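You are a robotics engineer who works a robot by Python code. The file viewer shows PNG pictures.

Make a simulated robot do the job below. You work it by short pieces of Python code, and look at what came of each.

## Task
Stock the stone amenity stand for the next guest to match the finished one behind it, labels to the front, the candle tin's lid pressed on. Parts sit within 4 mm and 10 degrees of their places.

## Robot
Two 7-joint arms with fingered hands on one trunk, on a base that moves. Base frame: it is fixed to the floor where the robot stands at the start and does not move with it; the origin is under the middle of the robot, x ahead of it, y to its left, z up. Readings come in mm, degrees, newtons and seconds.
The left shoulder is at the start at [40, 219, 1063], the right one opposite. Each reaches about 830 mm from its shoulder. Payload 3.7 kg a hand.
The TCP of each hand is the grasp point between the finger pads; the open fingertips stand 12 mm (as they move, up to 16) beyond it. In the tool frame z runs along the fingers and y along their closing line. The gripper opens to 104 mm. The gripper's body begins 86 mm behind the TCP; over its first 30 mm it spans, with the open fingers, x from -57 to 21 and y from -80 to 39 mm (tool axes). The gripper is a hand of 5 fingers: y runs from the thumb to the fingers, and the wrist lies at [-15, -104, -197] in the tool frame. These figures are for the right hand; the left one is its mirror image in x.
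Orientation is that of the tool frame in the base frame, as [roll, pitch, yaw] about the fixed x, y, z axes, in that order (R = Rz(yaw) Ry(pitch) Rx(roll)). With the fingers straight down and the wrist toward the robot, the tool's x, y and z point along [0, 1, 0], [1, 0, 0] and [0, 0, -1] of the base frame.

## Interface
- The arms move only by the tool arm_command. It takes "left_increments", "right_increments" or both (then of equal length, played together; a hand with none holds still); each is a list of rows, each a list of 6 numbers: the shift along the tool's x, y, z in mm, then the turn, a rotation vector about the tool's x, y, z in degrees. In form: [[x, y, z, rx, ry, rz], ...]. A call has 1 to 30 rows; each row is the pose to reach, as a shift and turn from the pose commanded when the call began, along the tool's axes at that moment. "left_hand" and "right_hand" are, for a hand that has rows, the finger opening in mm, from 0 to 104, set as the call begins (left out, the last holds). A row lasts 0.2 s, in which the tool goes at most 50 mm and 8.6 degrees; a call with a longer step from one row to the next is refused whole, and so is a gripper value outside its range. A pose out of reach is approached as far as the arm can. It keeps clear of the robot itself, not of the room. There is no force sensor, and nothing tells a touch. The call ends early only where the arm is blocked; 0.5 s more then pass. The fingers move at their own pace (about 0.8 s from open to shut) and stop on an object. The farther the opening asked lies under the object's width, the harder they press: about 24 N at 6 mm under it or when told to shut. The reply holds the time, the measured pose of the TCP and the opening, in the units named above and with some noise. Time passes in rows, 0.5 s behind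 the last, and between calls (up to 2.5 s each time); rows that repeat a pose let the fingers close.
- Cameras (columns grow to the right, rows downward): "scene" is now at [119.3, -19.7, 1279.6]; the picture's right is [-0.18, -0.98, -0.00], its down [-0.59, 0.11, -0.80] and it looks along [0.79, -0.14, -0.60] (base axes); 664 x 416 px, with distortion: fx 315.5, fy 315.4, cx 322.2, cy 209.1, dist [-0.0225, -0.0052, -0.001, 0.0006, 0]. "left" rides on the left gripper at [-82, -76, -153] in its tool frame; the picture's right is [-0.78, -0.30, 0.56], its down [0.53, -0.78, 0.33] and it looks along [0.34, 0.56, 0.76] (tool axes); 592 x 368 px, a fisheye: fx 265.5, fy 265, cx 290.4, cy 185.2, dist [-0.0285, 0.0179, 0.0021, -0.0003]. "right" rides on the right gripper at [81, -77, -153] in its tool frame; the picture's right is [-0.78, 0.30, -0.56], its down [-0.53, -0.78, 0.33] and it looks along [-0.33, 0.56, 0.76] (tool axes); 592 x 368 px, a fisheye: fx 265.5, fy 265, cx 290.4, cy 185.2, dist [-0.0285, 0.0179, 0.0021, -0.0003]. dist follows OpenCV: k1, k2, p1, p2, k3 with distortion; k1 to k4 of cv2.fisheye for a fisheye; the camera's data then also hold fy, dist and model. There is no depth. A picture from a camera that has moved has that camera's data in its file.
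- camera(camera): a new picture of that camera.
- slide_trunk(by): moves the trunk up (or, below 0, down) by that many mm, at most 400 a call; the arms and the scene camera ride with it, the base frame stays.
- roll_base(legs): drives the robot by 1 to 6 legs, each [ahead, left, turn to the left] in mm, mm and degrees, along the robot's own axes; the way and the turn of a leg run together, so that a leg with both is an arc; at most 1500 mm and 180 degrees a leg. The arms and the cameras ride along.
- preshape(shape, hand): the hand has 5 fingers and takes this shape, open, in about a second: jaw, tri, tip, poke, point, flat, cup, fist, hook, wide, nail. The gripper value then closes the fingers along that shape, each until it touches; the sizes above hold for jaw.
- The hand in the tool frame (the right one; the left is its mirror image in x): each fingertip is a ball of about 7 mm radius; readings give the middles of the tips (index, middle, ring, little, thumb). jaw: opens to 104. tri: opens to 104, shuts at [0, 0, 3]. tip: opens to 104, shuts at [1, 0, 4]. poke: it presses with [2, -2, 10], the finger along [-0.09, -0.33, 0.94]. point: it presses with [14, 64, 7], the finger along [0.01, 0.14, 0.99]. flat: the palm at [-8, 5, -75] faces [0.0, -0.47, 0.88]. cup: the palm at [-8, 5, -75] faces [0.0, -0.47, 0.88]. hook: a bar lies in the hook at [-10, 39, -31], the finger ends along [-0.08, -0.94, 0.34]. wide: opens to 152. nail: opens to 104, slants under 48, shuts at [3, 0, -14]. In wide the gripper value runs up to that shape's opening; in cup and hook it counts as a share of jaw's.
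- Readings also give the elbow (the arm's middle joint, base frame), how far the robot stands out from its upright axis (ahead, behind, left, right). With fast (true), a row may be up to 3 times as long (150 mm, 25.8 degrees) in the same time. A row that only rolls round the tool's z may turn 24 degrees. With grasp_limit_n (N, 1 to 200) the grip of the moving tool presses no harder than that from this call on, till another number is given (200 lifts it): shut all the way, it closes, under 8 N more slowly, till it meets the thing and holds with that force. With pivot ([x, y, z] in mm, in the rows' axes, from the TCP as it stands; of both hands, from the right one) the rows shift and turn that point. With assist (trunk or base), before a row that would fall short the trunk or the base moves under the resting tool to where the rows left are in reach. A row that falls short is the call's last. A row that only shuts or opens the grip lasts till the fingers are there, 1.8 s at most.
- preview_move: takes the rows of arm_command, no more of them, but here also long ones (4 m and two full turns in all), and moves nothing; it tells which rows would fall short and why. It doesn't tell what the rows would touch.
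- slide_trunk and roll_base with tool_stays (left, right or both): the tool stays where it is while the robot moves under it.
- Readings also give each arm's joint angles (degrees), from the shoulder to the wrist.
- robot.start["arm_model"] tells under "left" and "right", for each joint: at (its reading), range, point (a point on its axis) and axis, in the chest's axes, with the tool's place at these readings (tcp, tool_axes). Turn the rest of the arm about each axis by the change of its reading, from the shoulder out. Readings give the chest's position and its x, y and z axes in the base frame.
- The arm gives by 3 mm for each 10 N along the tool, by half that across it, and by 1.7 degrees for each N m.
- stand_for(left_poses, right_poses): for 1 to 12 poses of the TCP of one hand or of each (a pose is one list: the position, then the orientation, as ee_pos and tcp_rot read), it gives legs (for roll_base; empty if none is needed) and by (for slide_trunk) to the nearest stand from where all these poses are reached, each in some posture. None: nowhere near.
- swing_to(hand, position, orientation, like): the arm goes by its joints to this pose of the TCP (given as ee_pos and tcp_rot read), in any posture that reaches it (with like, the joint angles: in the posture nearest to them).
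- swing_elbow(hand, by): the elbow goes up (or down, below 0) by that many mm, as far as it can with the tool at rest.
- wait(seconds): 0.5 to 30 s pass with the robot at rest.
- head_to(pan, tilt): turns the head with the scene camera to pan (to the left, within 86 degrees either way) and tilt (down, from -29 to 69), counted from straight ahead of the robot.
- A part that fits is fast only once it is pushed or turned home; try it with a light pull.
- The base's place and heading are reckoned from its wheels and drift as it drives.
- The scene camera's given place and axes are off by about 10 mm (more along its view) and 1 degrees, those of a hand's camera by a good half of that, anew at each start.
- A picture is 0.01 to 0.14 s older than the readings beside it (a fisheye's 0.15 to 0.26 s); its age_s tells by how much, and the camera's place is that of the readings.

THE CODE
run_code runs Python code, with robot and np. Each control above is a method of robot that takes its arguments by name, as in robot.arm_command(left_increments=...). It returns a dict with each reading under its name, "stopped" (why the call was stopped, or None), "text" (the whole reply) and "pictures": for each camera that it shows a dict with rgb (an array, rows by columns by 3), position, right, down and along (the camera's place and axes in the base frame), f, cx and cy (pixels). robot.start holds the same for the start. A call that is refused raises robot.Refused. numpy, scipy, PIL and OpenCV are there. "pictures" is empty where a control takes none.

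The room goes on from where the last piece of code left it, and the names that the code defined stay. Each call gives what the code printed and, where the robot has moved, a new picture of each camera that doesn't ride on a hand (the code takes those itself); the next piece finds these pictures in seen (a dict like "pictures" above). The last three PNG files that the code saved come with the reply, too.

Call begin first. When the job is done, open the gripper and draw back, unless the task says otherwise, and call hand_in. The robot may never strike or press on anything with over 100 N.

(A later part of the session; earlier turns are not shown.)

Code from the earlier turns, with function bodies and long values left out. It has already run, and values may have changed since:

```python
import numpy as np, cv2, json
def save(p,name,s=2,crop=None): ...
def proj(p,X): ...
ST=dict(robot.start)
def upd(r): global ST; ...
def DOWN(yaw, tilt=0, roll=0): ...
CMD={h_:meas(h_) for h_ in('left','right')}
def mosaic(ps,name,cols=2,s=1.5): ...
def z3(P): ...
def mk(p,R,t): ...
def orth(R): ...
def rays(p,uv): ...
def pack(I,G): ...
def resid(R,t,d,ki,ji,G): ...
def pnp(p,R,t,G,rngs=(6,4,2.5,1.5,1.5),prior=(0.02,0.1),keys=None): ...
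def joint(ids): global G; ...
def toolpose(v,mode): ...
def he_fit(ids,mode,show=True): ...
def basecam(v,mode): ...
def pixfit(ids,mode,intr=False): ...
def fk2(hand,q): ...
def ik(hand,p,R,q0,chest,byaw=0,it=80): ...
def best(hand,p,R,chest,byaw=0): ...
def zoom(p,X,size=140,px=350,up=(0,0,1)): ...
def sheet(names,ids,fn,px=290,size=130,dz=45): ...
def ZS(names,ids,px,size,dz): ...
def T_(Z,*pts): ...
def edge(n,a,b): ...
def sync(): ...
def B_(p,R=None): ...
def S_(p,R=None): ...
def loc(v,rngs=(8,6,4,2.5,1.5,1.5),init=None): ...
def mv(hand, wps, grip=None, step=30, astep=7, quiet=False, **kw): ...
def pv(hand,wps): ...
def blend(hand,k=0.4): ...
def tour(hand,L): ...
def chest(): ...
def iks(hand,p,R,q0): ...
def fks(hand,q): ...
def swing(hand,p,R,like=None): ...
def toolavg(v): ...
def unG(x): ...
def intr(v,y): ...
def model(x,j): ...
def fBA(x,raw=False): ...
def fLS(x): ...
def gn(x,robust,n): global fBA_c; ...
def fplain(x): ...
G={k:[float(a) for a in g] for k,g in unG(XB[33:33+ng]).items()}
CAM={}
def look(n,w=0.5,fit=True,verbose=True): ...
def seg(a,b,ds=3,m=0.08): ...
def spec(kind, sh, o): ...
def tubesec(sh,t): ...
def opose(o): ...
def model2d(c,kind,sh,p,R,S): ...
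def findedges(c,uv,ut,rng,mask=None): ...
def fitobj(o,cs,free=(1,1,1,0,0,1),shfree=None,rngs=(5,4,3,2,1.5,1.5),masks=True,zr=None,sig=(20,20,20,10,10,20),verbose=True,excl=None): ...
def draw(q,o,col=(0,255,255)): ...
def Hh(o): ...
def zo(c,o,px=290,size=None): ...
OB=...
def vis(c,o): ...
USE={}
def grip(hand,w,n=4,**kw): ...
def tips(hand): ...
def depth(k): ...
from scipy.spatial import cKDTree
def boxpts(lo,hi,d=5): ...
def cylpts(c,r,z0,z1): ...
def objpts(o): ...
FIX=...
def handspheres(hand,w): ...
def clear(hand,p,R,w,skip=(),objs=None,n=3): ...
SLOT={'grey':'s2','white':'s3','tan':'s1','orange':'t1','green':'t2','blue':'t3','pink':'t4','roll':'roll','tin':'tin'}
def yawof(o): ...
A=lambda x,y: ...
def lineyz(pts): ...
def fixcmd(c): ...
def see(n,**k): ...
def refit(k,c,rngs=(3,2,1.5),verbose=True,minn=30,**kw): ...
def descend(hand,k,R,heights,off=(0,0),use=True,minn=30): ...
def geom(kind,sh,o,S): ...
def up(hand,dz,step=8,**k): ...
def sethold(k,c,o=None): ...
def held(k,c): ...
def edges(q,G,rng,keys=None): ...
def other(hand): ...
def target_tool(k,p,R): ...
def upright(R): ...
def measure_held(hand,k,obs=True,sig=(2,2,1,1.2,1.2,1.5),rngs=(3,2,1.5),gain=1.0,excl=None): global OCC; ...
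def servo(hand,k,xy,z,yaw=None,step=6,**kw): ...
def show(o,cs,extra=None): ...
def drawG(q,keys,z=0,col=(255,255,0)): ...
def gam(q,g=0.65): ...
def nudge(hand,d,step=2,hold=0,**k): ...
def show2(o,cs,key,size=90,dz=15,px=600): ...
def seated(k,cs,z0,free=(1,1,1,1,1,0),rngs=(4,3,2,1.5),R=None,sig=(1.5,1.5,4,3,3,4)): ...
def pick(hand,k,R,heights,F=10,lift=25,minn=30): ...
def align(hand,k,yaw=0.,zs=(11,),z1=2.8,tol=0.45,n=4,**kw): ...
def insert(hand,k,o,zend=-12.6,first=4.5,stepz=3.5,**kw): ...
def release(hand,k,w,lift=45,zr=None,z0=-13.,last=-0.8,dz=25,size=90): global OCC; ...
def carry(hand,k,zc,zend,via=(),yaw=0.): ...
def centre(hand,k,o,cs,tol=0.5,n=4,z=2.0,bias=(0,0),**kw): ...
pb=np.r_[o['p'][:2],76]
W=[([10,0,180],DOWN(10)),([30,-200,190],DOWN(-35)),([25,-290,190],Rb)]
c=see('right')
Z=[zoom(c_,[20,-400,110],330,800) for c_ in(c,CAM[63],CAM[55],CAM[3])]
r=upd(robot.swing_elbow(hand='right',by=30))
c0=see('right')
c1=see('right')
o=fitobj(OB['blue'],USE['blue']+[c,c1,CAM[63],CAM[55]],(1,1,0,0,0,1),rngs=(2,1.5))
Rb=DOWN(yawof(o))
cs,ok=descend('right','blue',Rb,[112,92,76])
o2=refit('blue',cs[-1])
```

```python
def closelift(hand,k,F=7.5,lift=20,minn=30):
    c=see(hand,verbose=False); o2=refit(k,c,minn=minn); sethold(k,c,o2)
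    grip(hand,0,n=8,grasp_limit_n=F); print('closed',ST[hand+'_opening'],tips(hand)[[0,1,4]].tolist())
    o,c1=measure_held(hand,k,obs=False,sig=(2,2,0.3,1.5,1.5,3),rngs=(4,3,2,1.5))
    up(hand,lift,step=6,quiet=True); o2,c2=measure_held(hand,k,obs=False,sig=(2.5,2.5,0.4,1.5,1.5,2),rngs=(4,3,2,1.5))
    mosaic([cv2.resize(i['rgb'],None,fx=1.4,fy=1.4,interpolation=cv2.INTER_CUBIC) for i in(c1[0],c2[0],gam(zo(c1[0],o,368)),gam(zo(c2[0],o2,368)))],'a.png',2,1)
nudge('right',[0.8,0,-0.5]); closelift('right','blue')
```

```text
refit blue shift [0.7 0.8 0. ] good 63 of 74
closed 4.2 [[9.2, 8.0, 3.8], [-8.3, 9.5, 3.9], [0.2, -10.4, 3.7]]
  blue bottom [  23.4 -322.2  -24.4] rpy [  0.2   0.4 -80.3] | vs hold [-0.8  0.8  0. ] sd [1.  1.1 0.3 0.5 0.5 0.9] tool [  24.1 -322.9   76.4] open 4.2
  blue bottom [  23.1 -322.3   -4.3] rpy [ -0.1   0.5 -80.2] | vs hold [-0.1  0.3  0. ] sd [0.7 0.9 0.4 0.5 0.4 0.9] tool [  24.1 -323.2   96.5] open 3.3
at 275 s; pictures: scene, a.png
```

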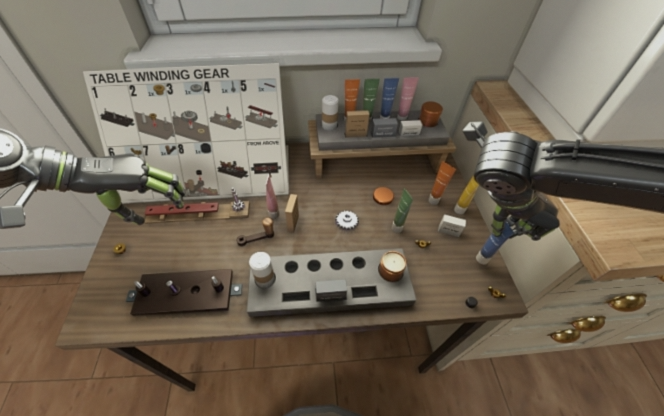

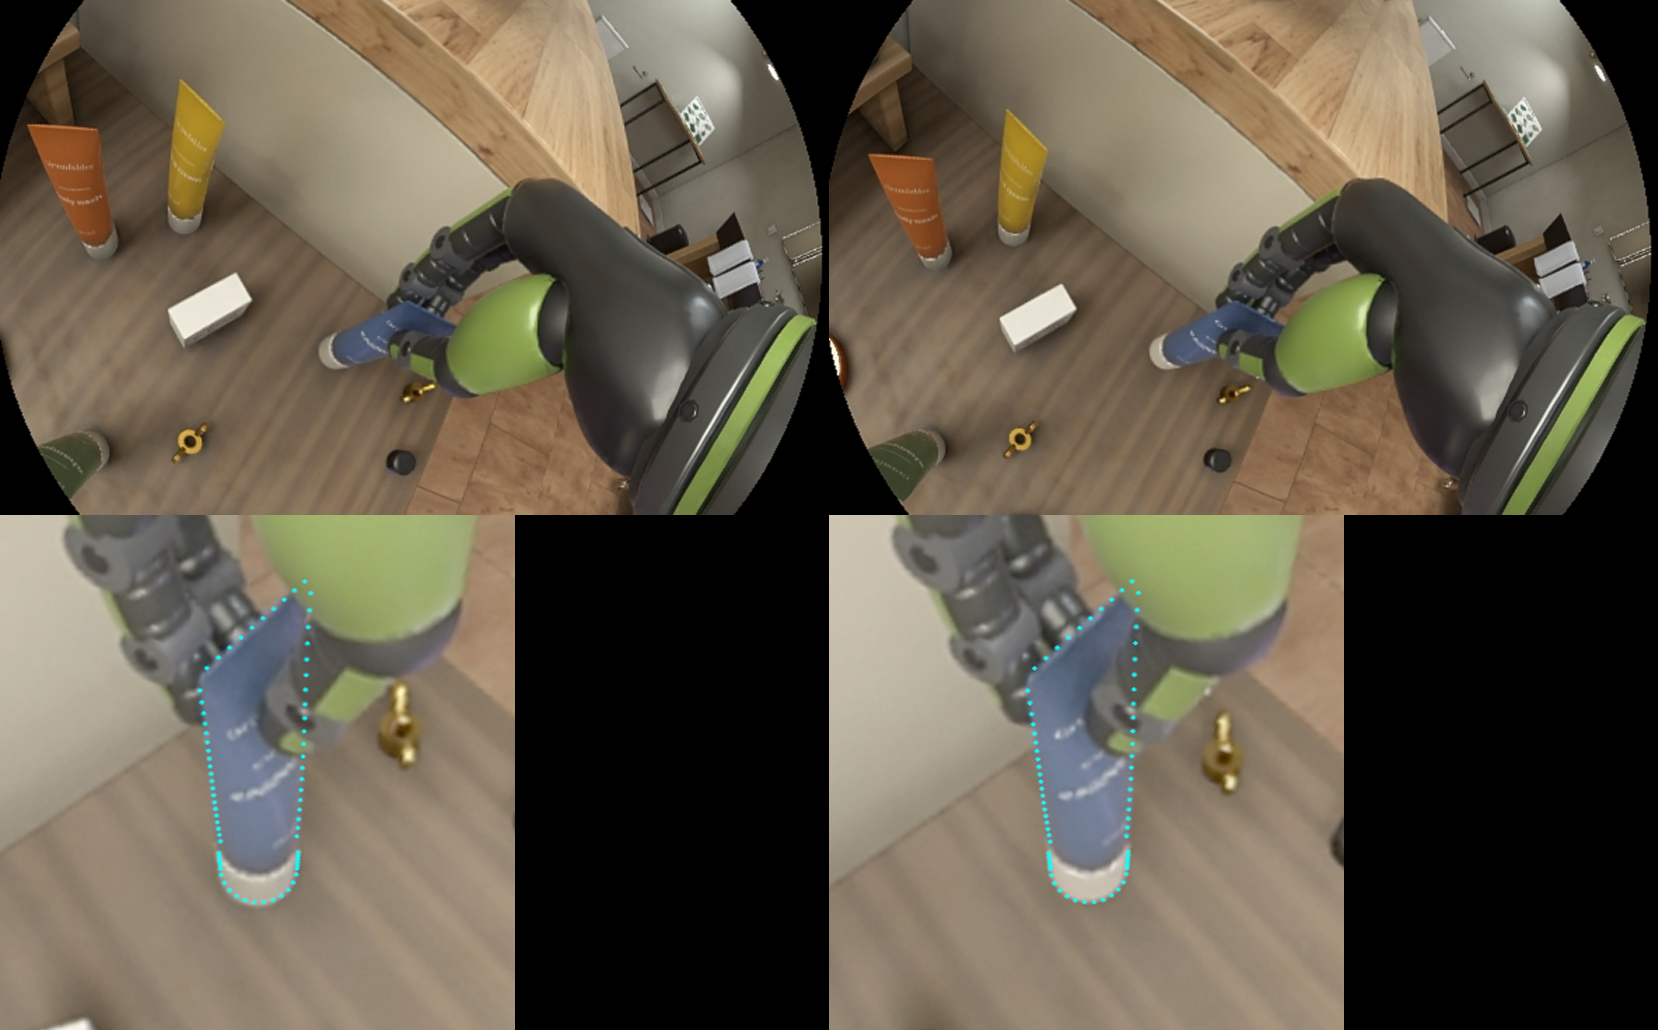

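```python
OBS=([95,205,135],DOWN(-72,-18)); see('left',verbose=False); mv('left',[OBS],quiet=True)
def place(hand,k,yaw=0.,size=140,dz=50,zend=-13.0,auto=True,bias=(0,0)):
    g=np.array(G[SLOT[k]][:2])+bias
    o,cs=measure_held(hand,k,rngs=(5,4,3,2,1.5),sig=(3,3,1,2,2,3))
    o,cs=servo(hand,k,g,11,yaw,gain=1); o,cs=servo(hand,k,g,3,yaw,gain=1,step=4)
    o,cs,ok=centre(hand,k,o,cs,bias=bias)
    if ok and auto: o,cs=insert(hand,k,o,zend=zend)
    show2(o,cs,SLOT[k],size=size,dz=dz); return o,cs
if carry('right','blue',55,25,via=[(45,-220,-50),(60,-90,-10)]): o,cs=place('right','blue',auto=False)
```

```text
right at [ 30.7 -15.3 123.9] err [ 0.1 -0.1 -1.8] [-0.2 -0.1  0. ] open 3.3 q [  90.   28. -108.  120.   43.  -82.  105.] el [ -82. -308.  404.]
  blue bottom [ 30.8 -17.1  23.5] rpy [-0.4  0.1  0.8] | vs hold [ 0.1 -0.4 -0.7] sd [0.2 0.2 0.4 0.2 0.1 0.7] tool [ 30.7 -15.5 124.9] open 3.3
  blue bottom [ 30.5 -15.5  10.2] rpy [-0.3 -0.2  0.4] | vs hold [ 0.2 -0.  -0.4] sd [0.2 0.2 0.3 0.2 0.1 0.7] tool [ 30.3 -14.7 112.1] open 3.3
  blue bottom [ 27.8 -15.4   3.8] rpy [0.  1.7 0.7] | vs hold [-3.3  0.7  1.1] sd [0.2 0.2 0.3 0.2 0.1 0.6] tool [ 30.8 -15.2 104.5] open 5.9
  blue bottom [ 29.6 -15.5   3.8] rpy [0.2 2.3 0.5] | vs hold [-0.7  0.1  0.1] sd [0.2 0.2 0.3 0.1 0.1 0.6] tool [ 33.3 -15.4 104.5] open 5.9
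  blue bottom [ 31.6 -16.7   2.5] rpy [0.  1.  0.2] | vs hold [1.6 0.3 0.1] sd [0.2 0.2 0.3 0.1 0.1 0.5] tool [ 34.  -16.8 103. ] open 5.2
  blue bottom [ 30.8 -15.4   2.9] rpy [-0.4  0.7  0.9] | vs hold [ 0.4 -0.2  0.5] sd [0.2 0.2 0.4 0.2 0.1 0.5] tool [ 32.7 -15.2 103. ] open 5.2
  blue bottom [ 27.7 -15.6   1.2] rpy [-0.2  2.7  0. ] | vs hold [-3.2 -0.2 -1.3] sd [0.2 0.2 0.4 0.2 0.1 0.6] tool [ 32.8 -15.3 102.5] open 6.0
lateral error [-2.8  0.4]
at 291 s; pictures: scene, a.png
```

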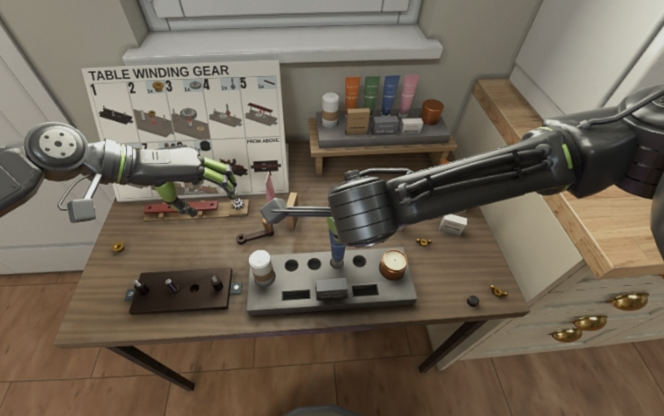

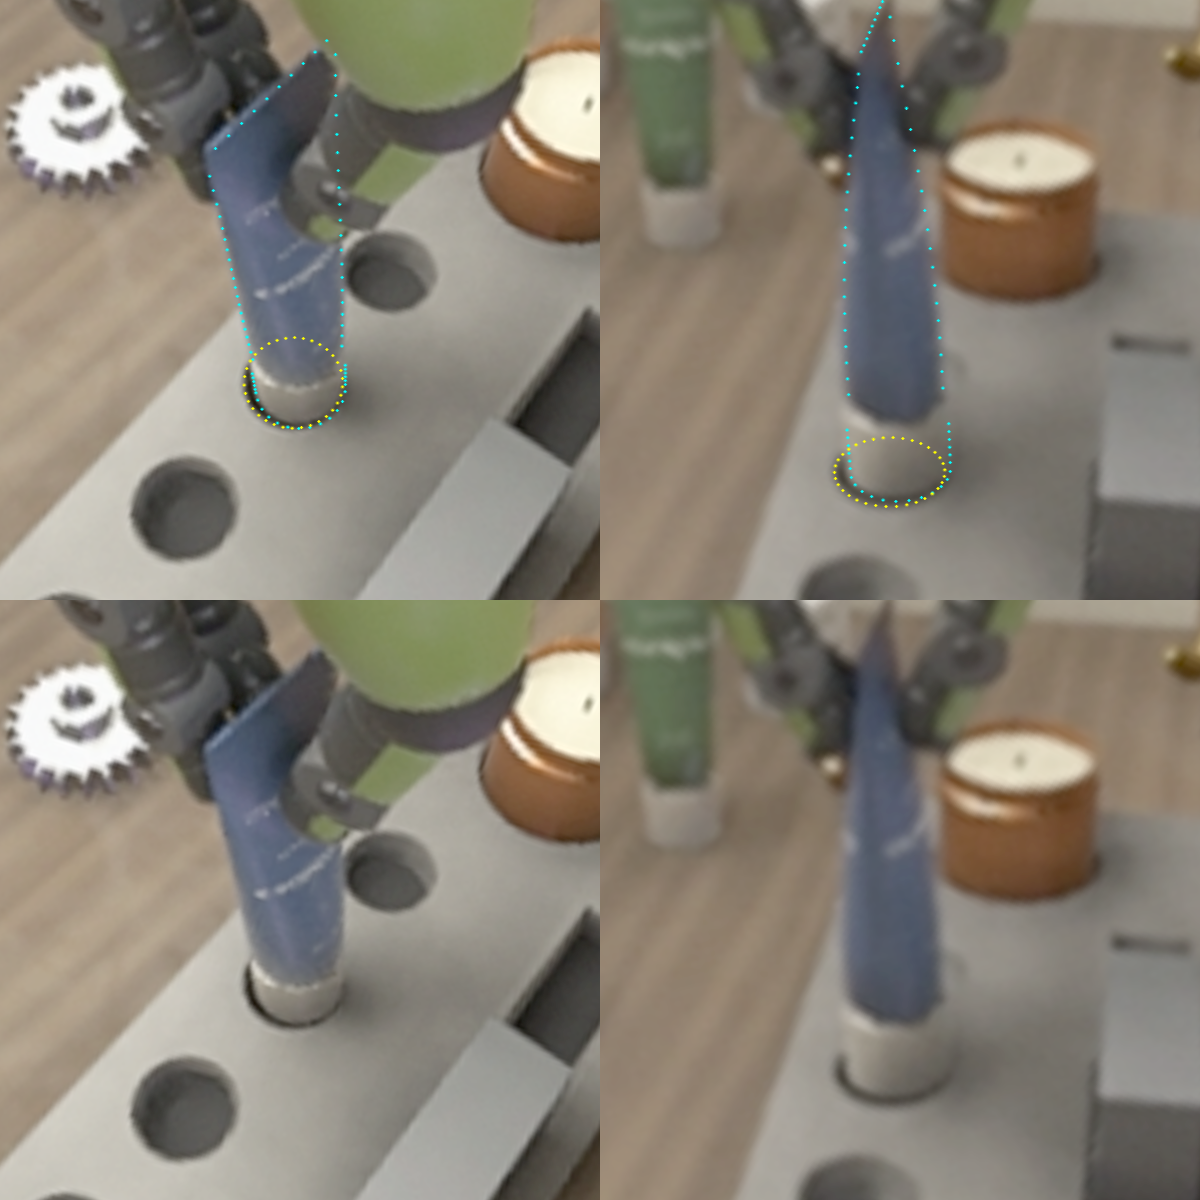

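```python
nudge('right',[0,0,4],step=2)
for i in range(5):
    o,cs=measure_held('right','blue',rngs=(4,3,2,1.5),sig=(3,3,0.5,2,2,2)); print('     tips',tips('right')[[0,1,4]].tolist())
    if i>=2: nudge('right',[0,0,0.01])
show2(o,cs,'t3',size=140,dz=50)
```

```text
  blue bottom [ 28.2 -17.    5.2] rpy [-0.7  2.2 -0.2] | vs hold [ 1.1 -1.2  0. ] sd [0.2 0.2 0.3 0.1 0.1 0.5] tool [ 32.2 -15.5 106.6] open 6.0
     tips [[8.4, 8.8, 3.1], [-8.1, 8.7, 2.4], [0.6, -11.5, 1.9]]
  blue bottom [ 28.2 -17.    5.1] rpy [-0.6  2.2 -0.3] | vs hold [0.1 0.  0.1] sd [0.2 0.2 0.3 0.2 0.1 0.5] tool [ 32.2 -15.6 106.4] open 6.0
     tips [[8.4, 8.8, 3.1], [-8.1, 8.7, 2.4], [0.6, -11.5, 1.9]]
  blue bottom [ 28.2 -17.    5.1] rpy [-0.7  2.2 -0.3] | vs hold [-0.1  0.  -0. ] sd [0.2 0.2 0.3 0.1 0.1 0.5] tool [ 32.1 -15.6 106.4] open 6.0
     tips [[8.4, 8.8, 3.1], [-8.1, 8.7, 2.4], [0.6, -11.5, 1.9]]
  blue bottom [ 28.2 -17.    5.2] rpy [-0.7  2.3 -0. ] | vs hold [-0. -0.  0.] sd [0.2 0.2 0.3 0.1 0.1 0.5] tool [ 32.2 -15.6 106.4] open 6.0
     tips [[8.4, 8.8, 3.1], [-8.1, 8.7, 2.4], [0.6, -11.5, 1.9]]
  blue bottom [ 28.1 -16.9   5.2] rpy [-0.7  2.3 -0.1] | vs hold [-0.   0.1  0. ] sd [0.2 0.2 0.3 0.1 0.1 0.5] tool [ 32.2 -15.6 106.4] open 6.0
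     tips [[8.4, 8.8, 3.1], [-8.1, 8.7, 2.4], [0.6, -11.5, 1.9]]
at 295 s; pictures: scene, a.png
```

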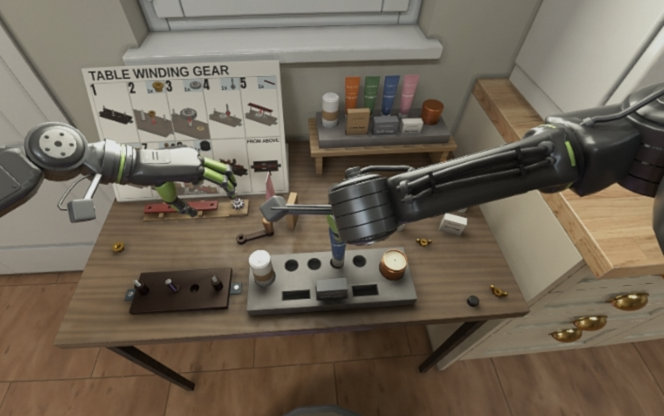

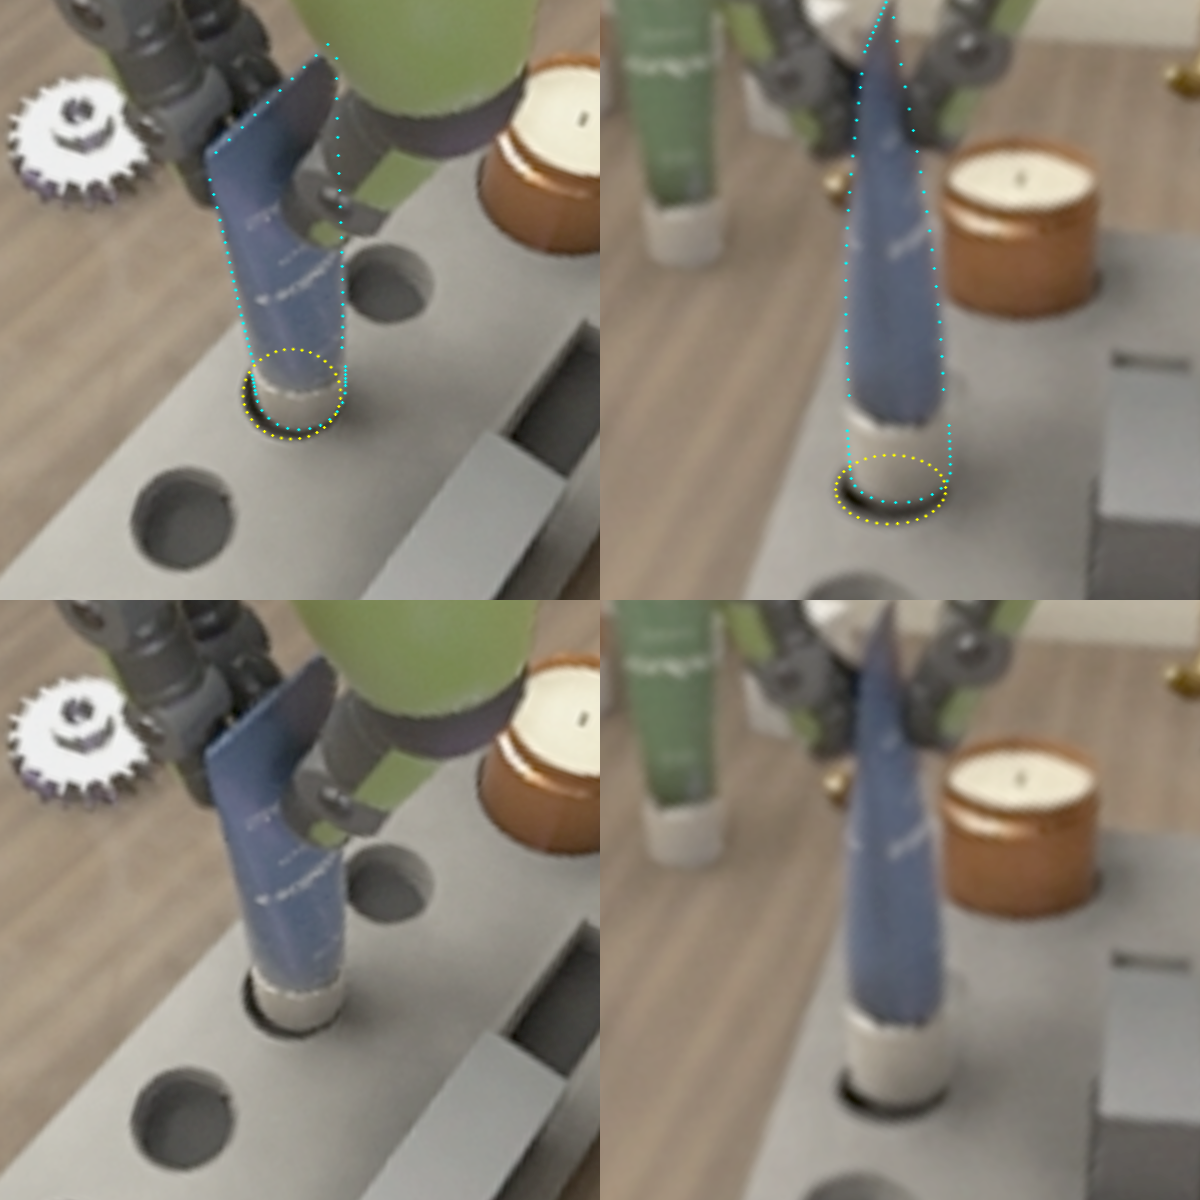

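```python
o,cs=servo('right','blue',G['t3'],5.5,0.,gain=1,step=1.5,astep=1) if False else servo('right','blue',G['t3'],5.5,0.,gain=1,step=1.5)
o,cs,ok=centre('right','blue',o,cs,z=4.5,n=5,tol=0.45)
if ok: o,cs=insert('right','blue',o,zend=-13.0,first=7)
show2(o,cs,'t3',size=140,dz=50)
```

```text
blue bottom [ 30.4 -16.4   4.9] rpy [-0.3 -0.   0.9] | vs hold [ 0.1 -0.8  0. ] sd [0.2 0.2 0.3 0.2 0.1 0.7] tool [ 30.4 -15.5 106.2] open 6.6
lateral error [-0.1 -0.4]
  blue bottom [ 30.4 -16.4  -1.3] rpy [-0.4  0.2  1.4] | vs hold [-1.   0.4 -0. ] sd [0.3 0.3 0.5 0.2 0.2 0.5] tool [ 31.2 -15.9 100.1] open 6.6
  blue bottom [ 30.1 -16.4  -4.3] rpy [-0.2  0.8 -0.3] | vs hold [-1.4  0.6  0. ] sd [0.3 0.3 0.5 0.2 0.2 0.5] tool [ 32.  -16.4  97. ] open 6.4
  blue bottom [ 29.9 -16.3  -7.6] rpy [-0.6  0.8 -0.1] | vs hold [-1.   0.1  0.2] sd [0.3 0.4 0.6 0.3 0.2 0.6] tool [ 32.3 -16.   93.6] open 6.4
  blue bottom [ 29.9 -16.2 -12.2] rpy [-0.7  0.9 -0.6] | vs hold [-0.2 -0.5 -0.1] sd [0.3 0.4 0.5 0.3 0.2 0.6] tool [ 32.1 -15.5  89.2] open 6.4
  blue bottom [ 29.9 -16.4 -13.1] rpy [-0.6  0.7 -0.4] | vs hold [ 0.1 -0.1  0.2] sd [0.3 0.5 0.5 0.3 0.2 0.6] tool [ 31.9 -15.8  88. ] open 6.4
at 304 s; pictures: scene, a.png
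```

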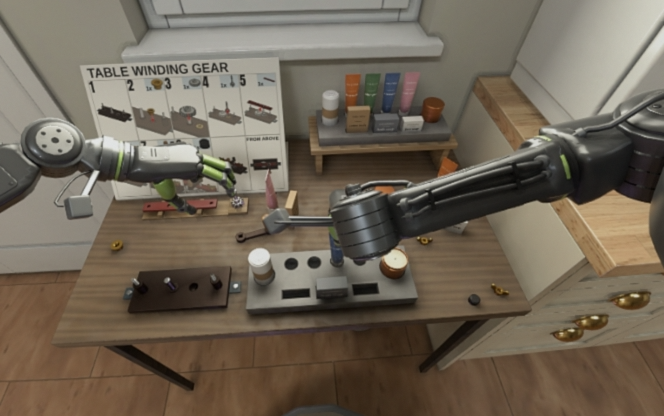

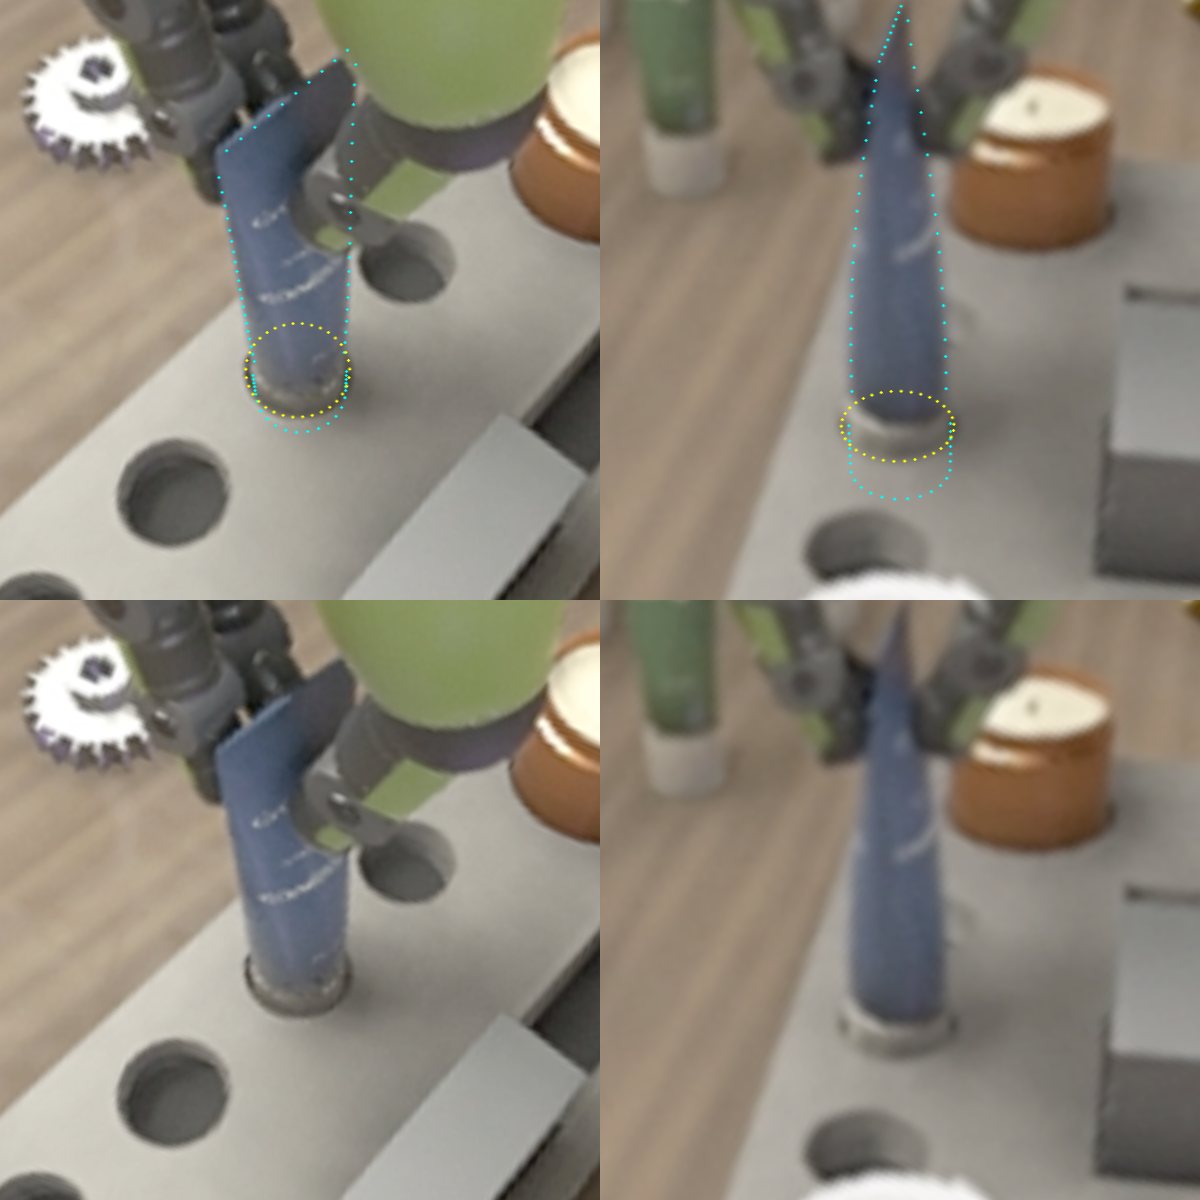

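```python
release('right','blue',26,dz=50,size=150,last=-0.8,lift=48)
```

```text
open 25.7
look right 208 tool [ 30.7 -16.4 135.8] yaw -5.0 corr [ 1.  -0.8  0.6 -0.  -0.   0. ] n 261 med 0.13
look left 209 tool [ 93.1 207.7 135. ] yaw -72.1 corr [-0.  -1.  -0.   0.1  0.  -0.1] n 158 med 0.11
blue p [ 29.9 -16.2 -14.1] rpy [ 0.4  0.7 -1.2] sh [ 12.5 119.   17.9  11.4   2.2  16. ] n 101 med 0.16 sd [0.4 0.5 0.8 0.4 0.3 0.6]
off centre [-0.6 -0.2]
at 308 s; pictures: scene, a.png
```

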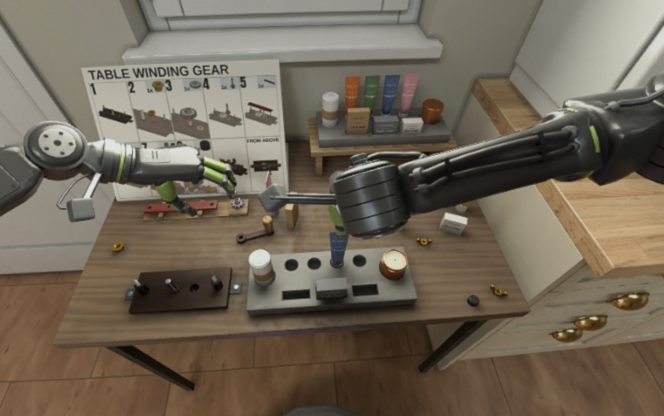

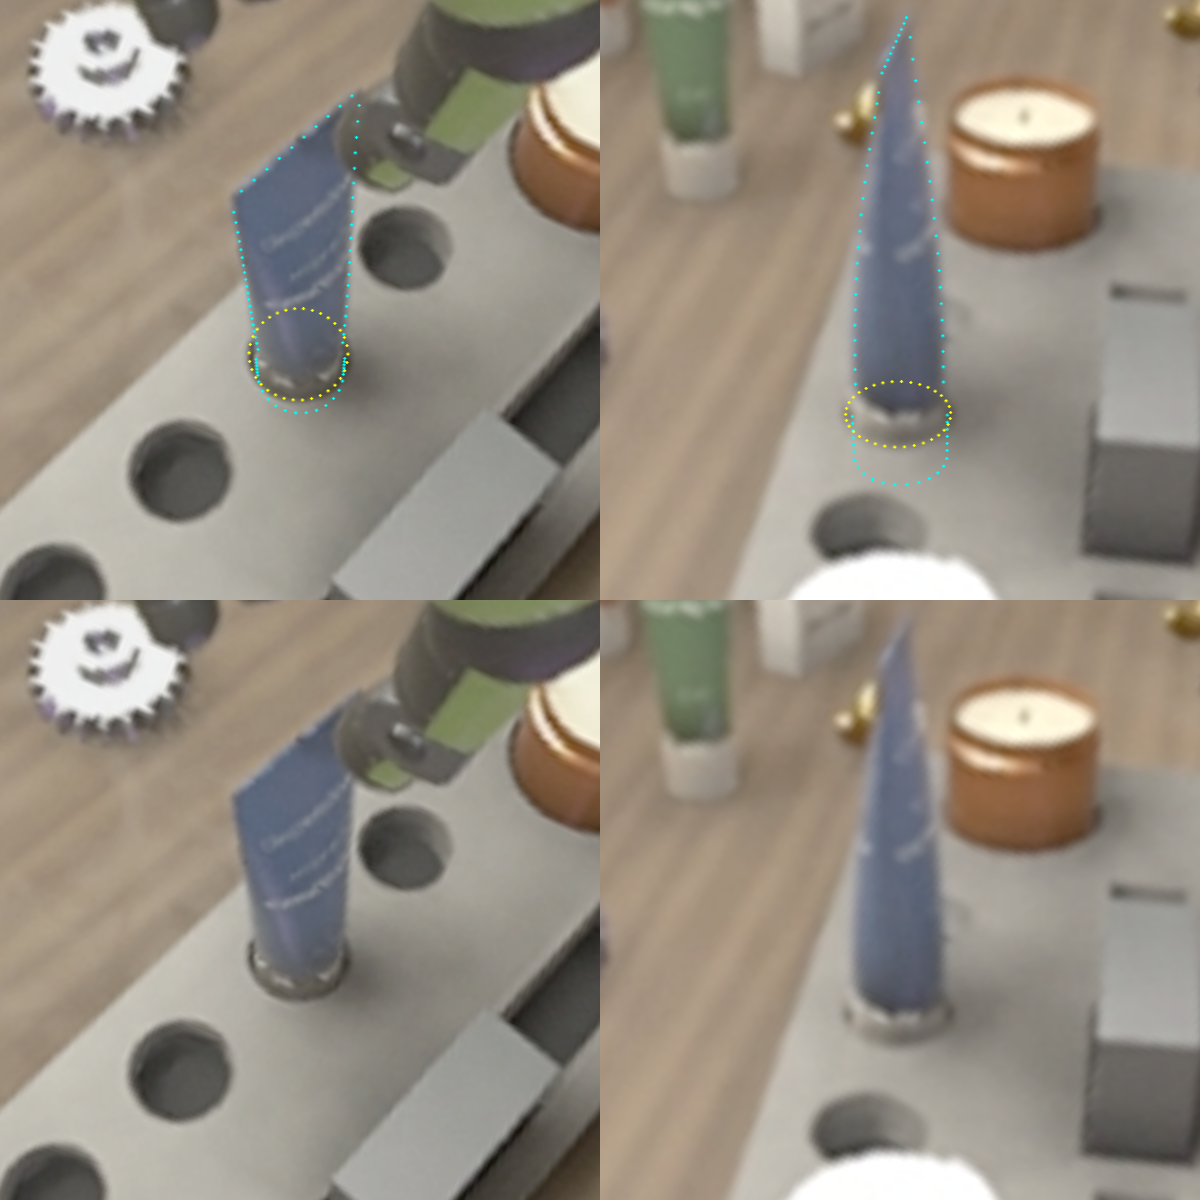

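```python
def over(hand,k,R,z,w,via=(),zsafe=165):
    o=OB[k]; p,R0=S_(*CMD[hand]); W=[(np.r_[p[:2],max(p[2],zsafe)],R0)]+[(np.r_[v[:2],zsafe],DOWN(v[2])) for v in via]+[(np.r_[o['p'][:2],zsafe],R)]
    if z<zsafe: W.append((np.r_[o['p'][:2],z],R))
    t=pv(hand,W)
    if t is not True: print(t); return None
    if not mv(hand,W,grip=w,step=25): return None
    c=see(hand); return c if refit(k,c) is not None else None
o=OB['green']; Rg=DOWN(yawof(o)); print(clear('right',np.r_[o['p'][:2],76],Rg,26,['green']))
c=over('right','green',Rg,140,26)
if c is not None:
    OB['green']=o=fitobj(o,USE['green']+[c,CAM[62],CAM[63],CAM[91],CAM[162]],(1,1,0,0,0,1),rngs=(2,1.5)); Rg=DOWN(yawof(o))
    cs,ok=descend('right','green',Rg,[112,92,76]); mosaic([cs[-1],gam(zo(cs[-1],OB['green'],368))],'a.png',2,1.5); print(ST['right_joint angles'])
```

```text
[('white', 84.0), ('orange', 86.0), ('stand', 89.0)]
right at [ 128.1 -169.3  139.3] err [ 1.1 -1.4 -0.7] [-0.  -0.   0.3] open 25.7 q [  89.   29. -100.   88.   61. -103.  130.] el [ -85. -314.  396.]
look right 210 tool [ 126.  -167.7  139.5] yaw -71.3 corr [-2.1  0.8  0.1  0.1  0.1  0.1] n 32 med 0.05
  refit green shift [-0.9 -0.3  0. ] good 67 of 74
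green p [ 127.2 -167.9  -24.7] rpy [  0.    0.  -72.6] sh [ 12.5 119.   17.9  11.4   2.2  16. ] n 1202 med 0.16 sd [0.1 0.  0.2]
look right 211 tool [ 128.2 -167.4  112.1] yaw -72.8 corr [0. 0. 0. 0. 0. 0.] n 29 med -1.00
  refit green shift [-0.4  0.1  0. ] good 63 of 74
  part - tool [  -1.3   -0.4 -136.8]
look right 212 tool [ 128.  -168.3   93.2] yaw -72.7 corr [0. 0. 0. 0. 0. 0.] n 27 med -1.00
  refit green shift [ 0.6 -0.1  0. ] good 63 of 74
  part - tool [  -0.2    0.3 -117.9]
look right 213 tool [ 127.9 -167.3   75.7] yaw -72.7 corr [0. 0. 0. 0. 0. 0.] n 24 med -1.00
  refit green shift [0.8 0.4 0. ] good 63 of 74
  part - tool [   0.1   -0.3 -100.4]
[81.8, 27.0, -102.0, 83.7, 56.6, -98.9, 133.2]
at 316 s; pictures: scene, a.png
```

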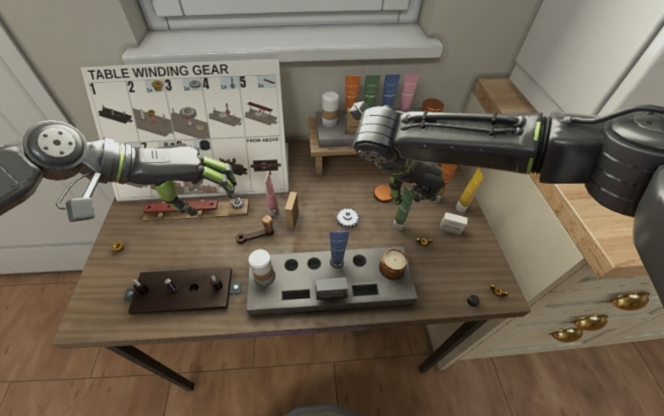

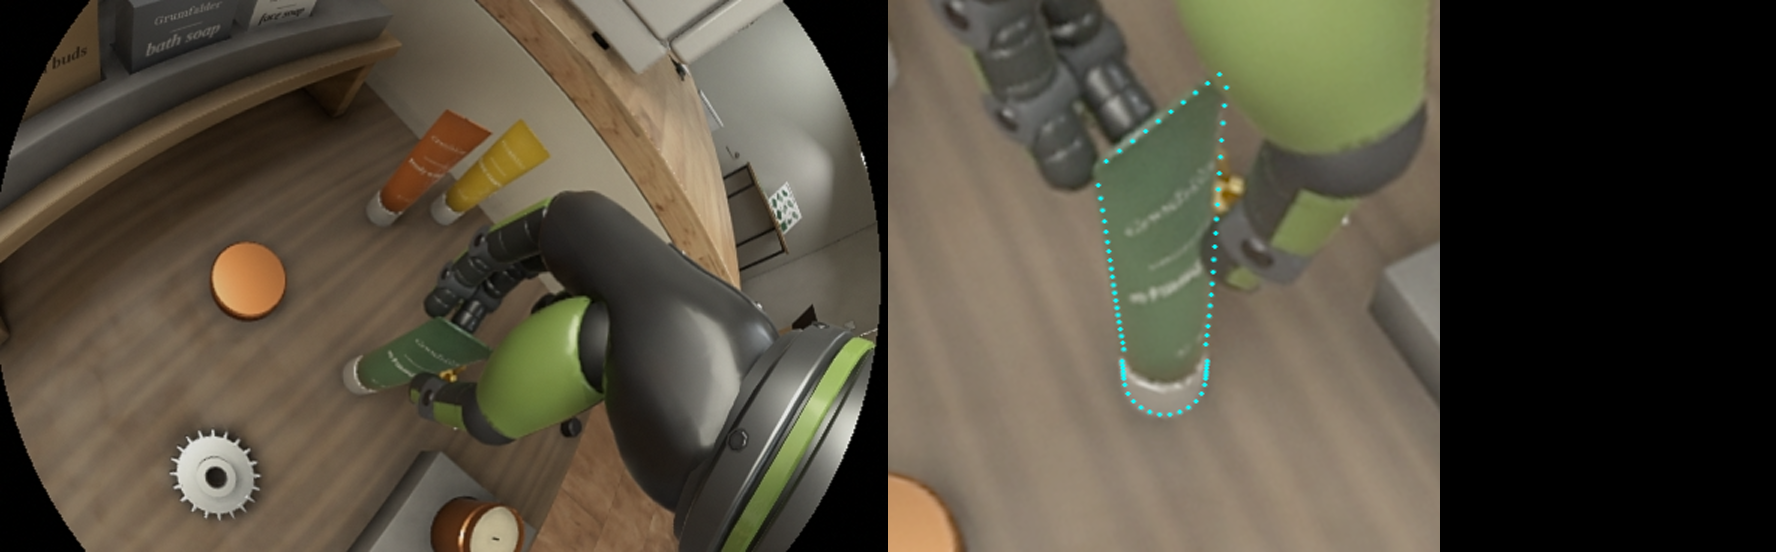

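```python
closelift('right','green')
```

```text
refit green shift [0.7 0.4 0. ] good 62 of 74
closed 3.6 [[8.2, 6.9, 3.8], [-9.2, 7.9, 3.6], [-0.5, -12.0, 3.0]]
  green bottom [ 126.1 -166.7  -24.4] rpy [ -0.1  -0.1 -70.1] | vs hold [-1.9  0.8  0. ] sd [0.7 1.6 0.3 0.7 0.4 0.9] tool [ 127.9 -167.3   76. ] open 3.1
  green bottom [ 124.4 -165.6   -4.8] rpy [ -1.    0.9 -70.1] | vs hold [-1.6  1.4  0. ] sd [0.5 0.9 0.4 0.5 0.3 1. ] tool [ 127.9 -167.5   95.6] open 3.0
at 321 s; pictures: scene, a.png
```

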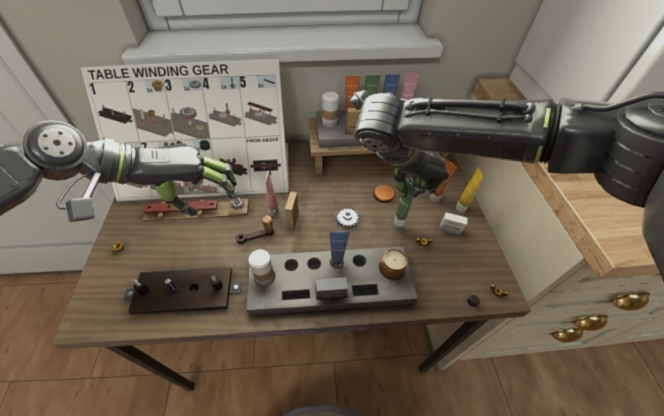

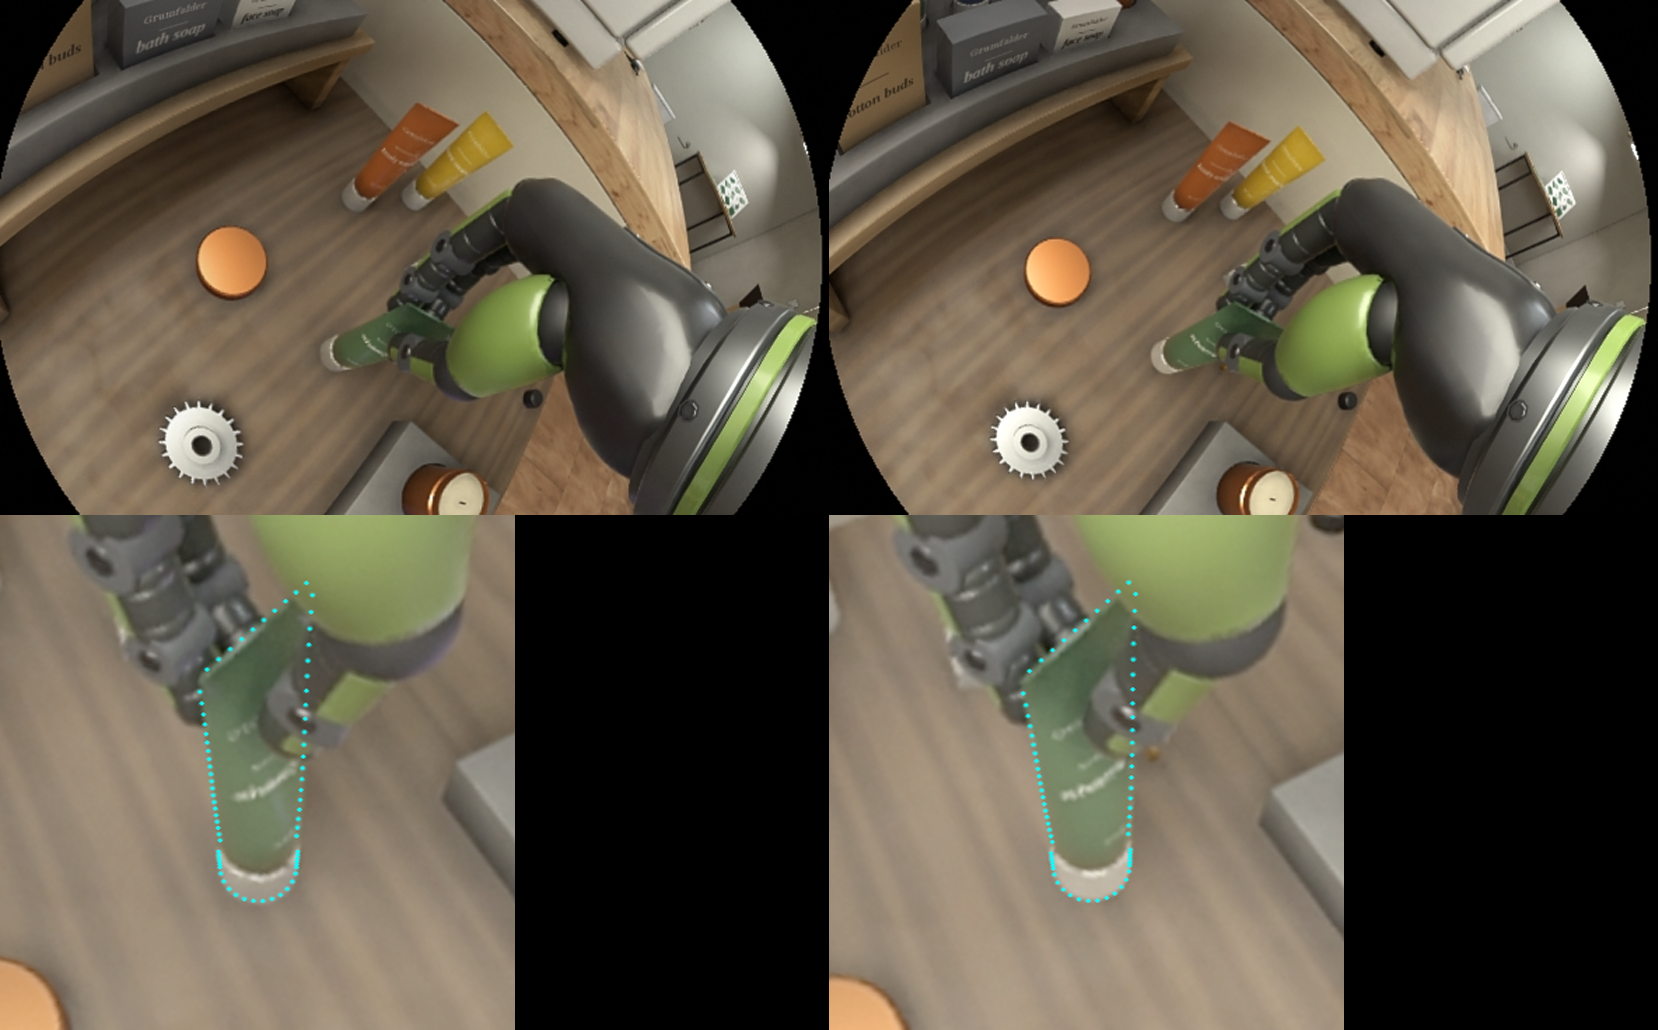

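```python
def place(hand,k,yaw=0.,size=140,dz=50,zend=-13.0,bias=(0,0),zh=4.5):
    g=np.array(G[SLOT[k]][:2])+bias
    o,cs=measure_held(hand,k,rngs=(5,4,3,2,1.5),sig=(3,3,1,2,2,3))
    o,cs=servo(hand,k,g,13,yaw,gain=1,step=4,rngs=(4,3,2,1.5),sig=(3,3,.7,2,2,2)); o,cs=servo(hand,k,g,zh+1,yaw,gain=1,step=2,rngs=(4,3,2,1.5),sig=(3,3,.7,2,2,2))
    o,cs,ok=centre(hand,k,o,cs,bias=bias,z=zh,n=6,tol=0.45)
    if ok: o,cs=insert(hand,k,o,zend=zend,first=o['p'][2]+2.5)
    show2(o,cs,SLOT[k],size=size,dz=dz); return o,cs
OBS3=([140,235,160],DOWN(-82,-12)); t=pv('left',[OBS3]); print(t,clear('left',*OBS3,62))
if t is True: see('left',verbose=False); mv('left',[OBS3],quiet=True)
if carry('right','green',50,25,via=[(110,-70,-25),(95,30,0)]): o,cs=place('right','green')
```

```text
True [('pink', 99.0), ('shaft', 105.0), ('crank', 142.0)]
right at [ 30.6  31.3 126.9] err [-1.4  0.4  1.5] [ 0.4  0.5 -0.1] open 3.3 q [  88.   21. -105.  115.   43.  -83.  106.] el [ -68. -269.  395.]
  green bottom [25.9 30.9 24.9] rpy [ 0.2  2.2 -0.7] | vs hold [-2.7 -0.3 -0.3] sd [0.1 0.2 0.3 0.1 0.1 0.6] tool [ 31.   31.3 125.6] open 3.3
  green bottom [29.7 28.6 12. ] rpy [-0.2  0.1 -0.1] | vs hold [-0.1 -0.5 -0.9] sd [0.1 0.2 0.3 0.2 0.1 0.6] tool [ 30.5  30.3 113.7] open 3.3
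  green bottom [31.6 28.7  6.8] rpy [-0.2  0.  -0. ] | vs hold [-0.2  0.4  0.6] sd [0.1 0.2 0.3 0.2 0.1 0.7] tool [ 32.6  29.9 107.9] open 3.3
  green bottom [29.9 30.3  6.5] rpy [-0.3 -0.1 -0. ] | vs hold [ 0.  -0.   0.1] sd [0.1 0.2 0.3 0.1 0.1 0.6] tool [ 30.8  31.6 107.6] open 3.3
  green bottom [30.8 31.1  6.5] rpy [-0.3 -0.2 -0.1] | vs hold [-0.   0.1  0.4] sd [0.1 0.2 0.3 0.2 0.1 0.6] tool [ 31.8  32.3 107.2] open 3.3
  green bottom [30.5 30.1  6.2] rpy [-0.3 -0.1 -0.1] | vs hold [-0.   0.  -0.1] sd [0.1 0.2 0.3 0.1 0.1 0.6] tool [ 31.5  31.2 106.9] open 3.3
lateral error [0.1 0.1]
  green bottom [29.  30.4 -1.7] rpy [-1.   0.3 -0.2] | vs hold [-1.1 -0.6  0.8] sd [0.2 0.3 0.4 0.2 0.2 0.8] tool [31.2 32.2 98.2] open 3.4
  green bottom [29.6 30.4 -6. ] rpy [-0.5  0.3  0.7] | vs hold [-0.7  0.5  0.4] sd [0.3 0.3 0.4 0.2 0.2 0.3] tool [31.9 31.4 93.8] open 3.2
  green bottom [29.3 30.6 -9.7] rpy [-0.3  0.5  2.1] | vs hold [-0.3  0.6 -0. ] sd [0.3 0.4 0.5 0.3 0.2 0.7] tool [31.8 31.2 90.3] open 3.2
  green bottom [ 29.2  30.5 -11.7] rpy [-0.3  0.7  2.3] | vs hold [-0.6  0.3 -0.1] sd [0.3 0.4 0.4 0.3 0.2 0.6] tool [32.  31.1 88.4] open 3.5
  green bottom [ 28.5  30.3 -12.4] rpy [0.1 1.2 0.7] | vs hold [-0.6  0.9  0.1] sd [0.3 0.4 0.4 0.3 0.2 0.6] tool [31.9 30.  87.6] open 3.7
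at 343 s; pictures: scene, a.png
```

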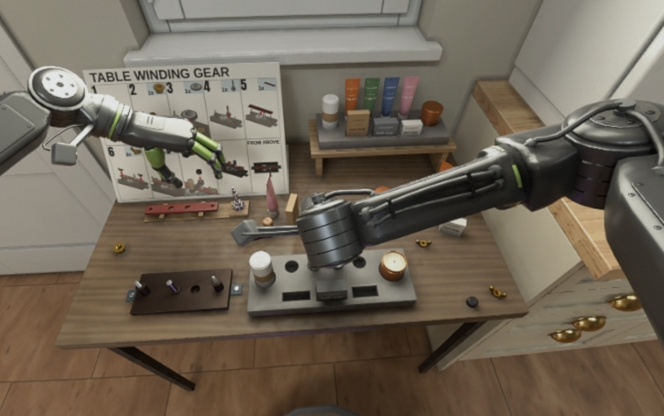

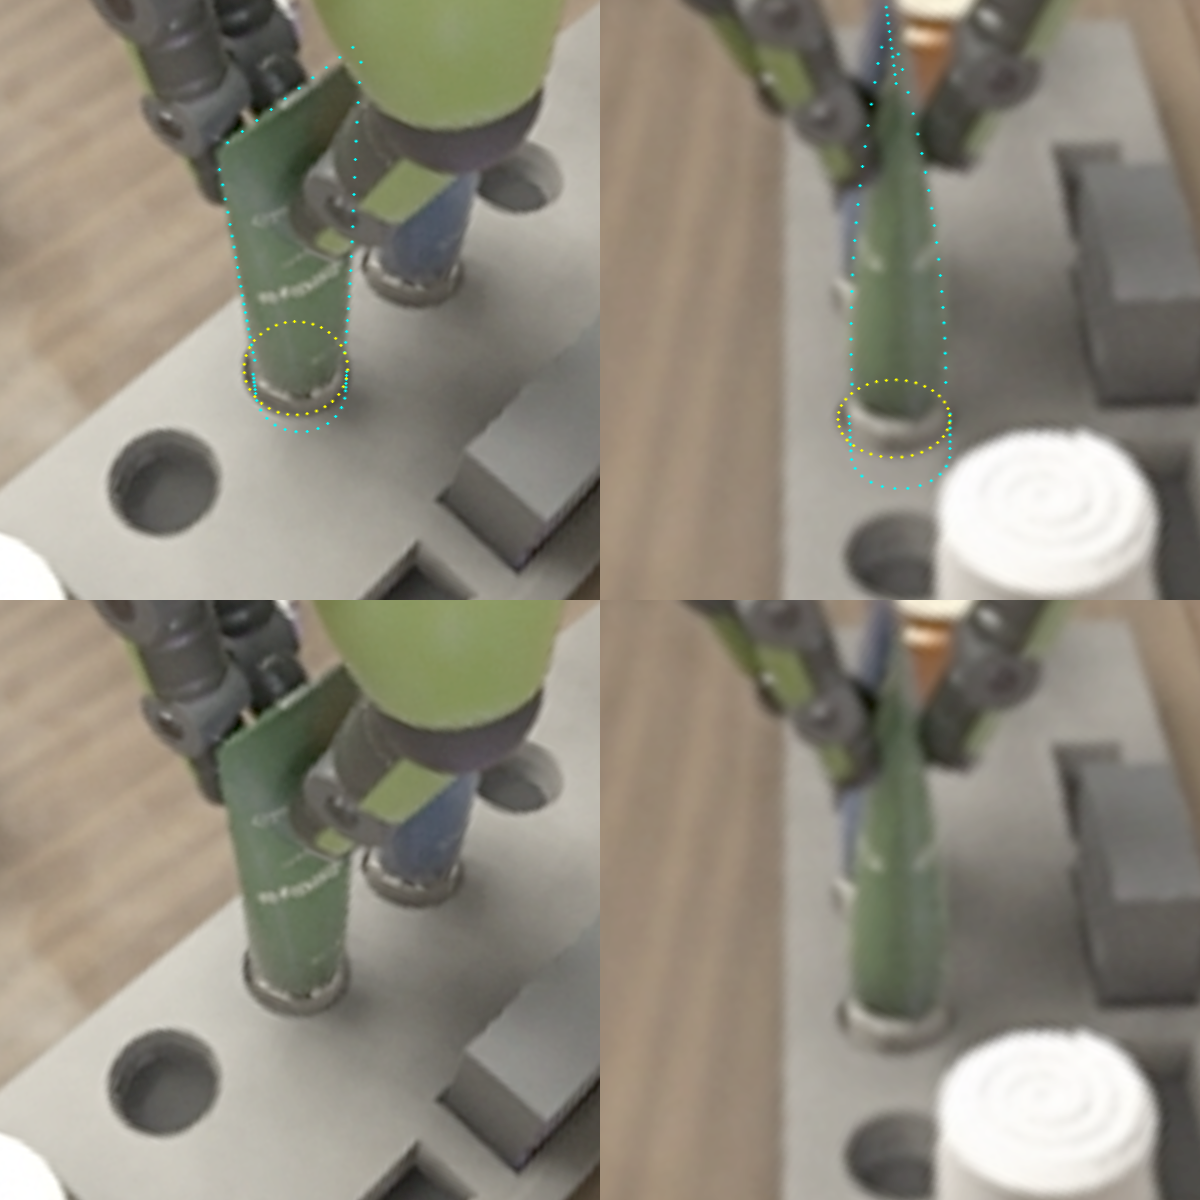

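```python
release('right','green',26,dz=50,size=150,last=-1.2,lift=48)
```

```text
open 26.9
look right 240 tool [ 33.9  29.6 132.7] yaw -1.6 corr [ 0.1  0.4 -0.  -0.1 -0.   0. ] n 206 med 0.13
look left 241 tool [137.9 233.7 157.4] yaw -82.1 corr [ 0.4 -0.6  0.2 -0.  -0.  -0. ] n 148 med 0.06
green p [ 29.6  29.8 -11.6] rpy [-0.4 -0.1 -0.3] sh [ 12.5 119.   17.9  11.4   2.2  16. ] n 97 med 0.16 sd [0.3 0.4 0.6 0.3 0.2 0.5]
off centre [-0.8 -0.3]
at 347 s; pictures: scene, a.png
```

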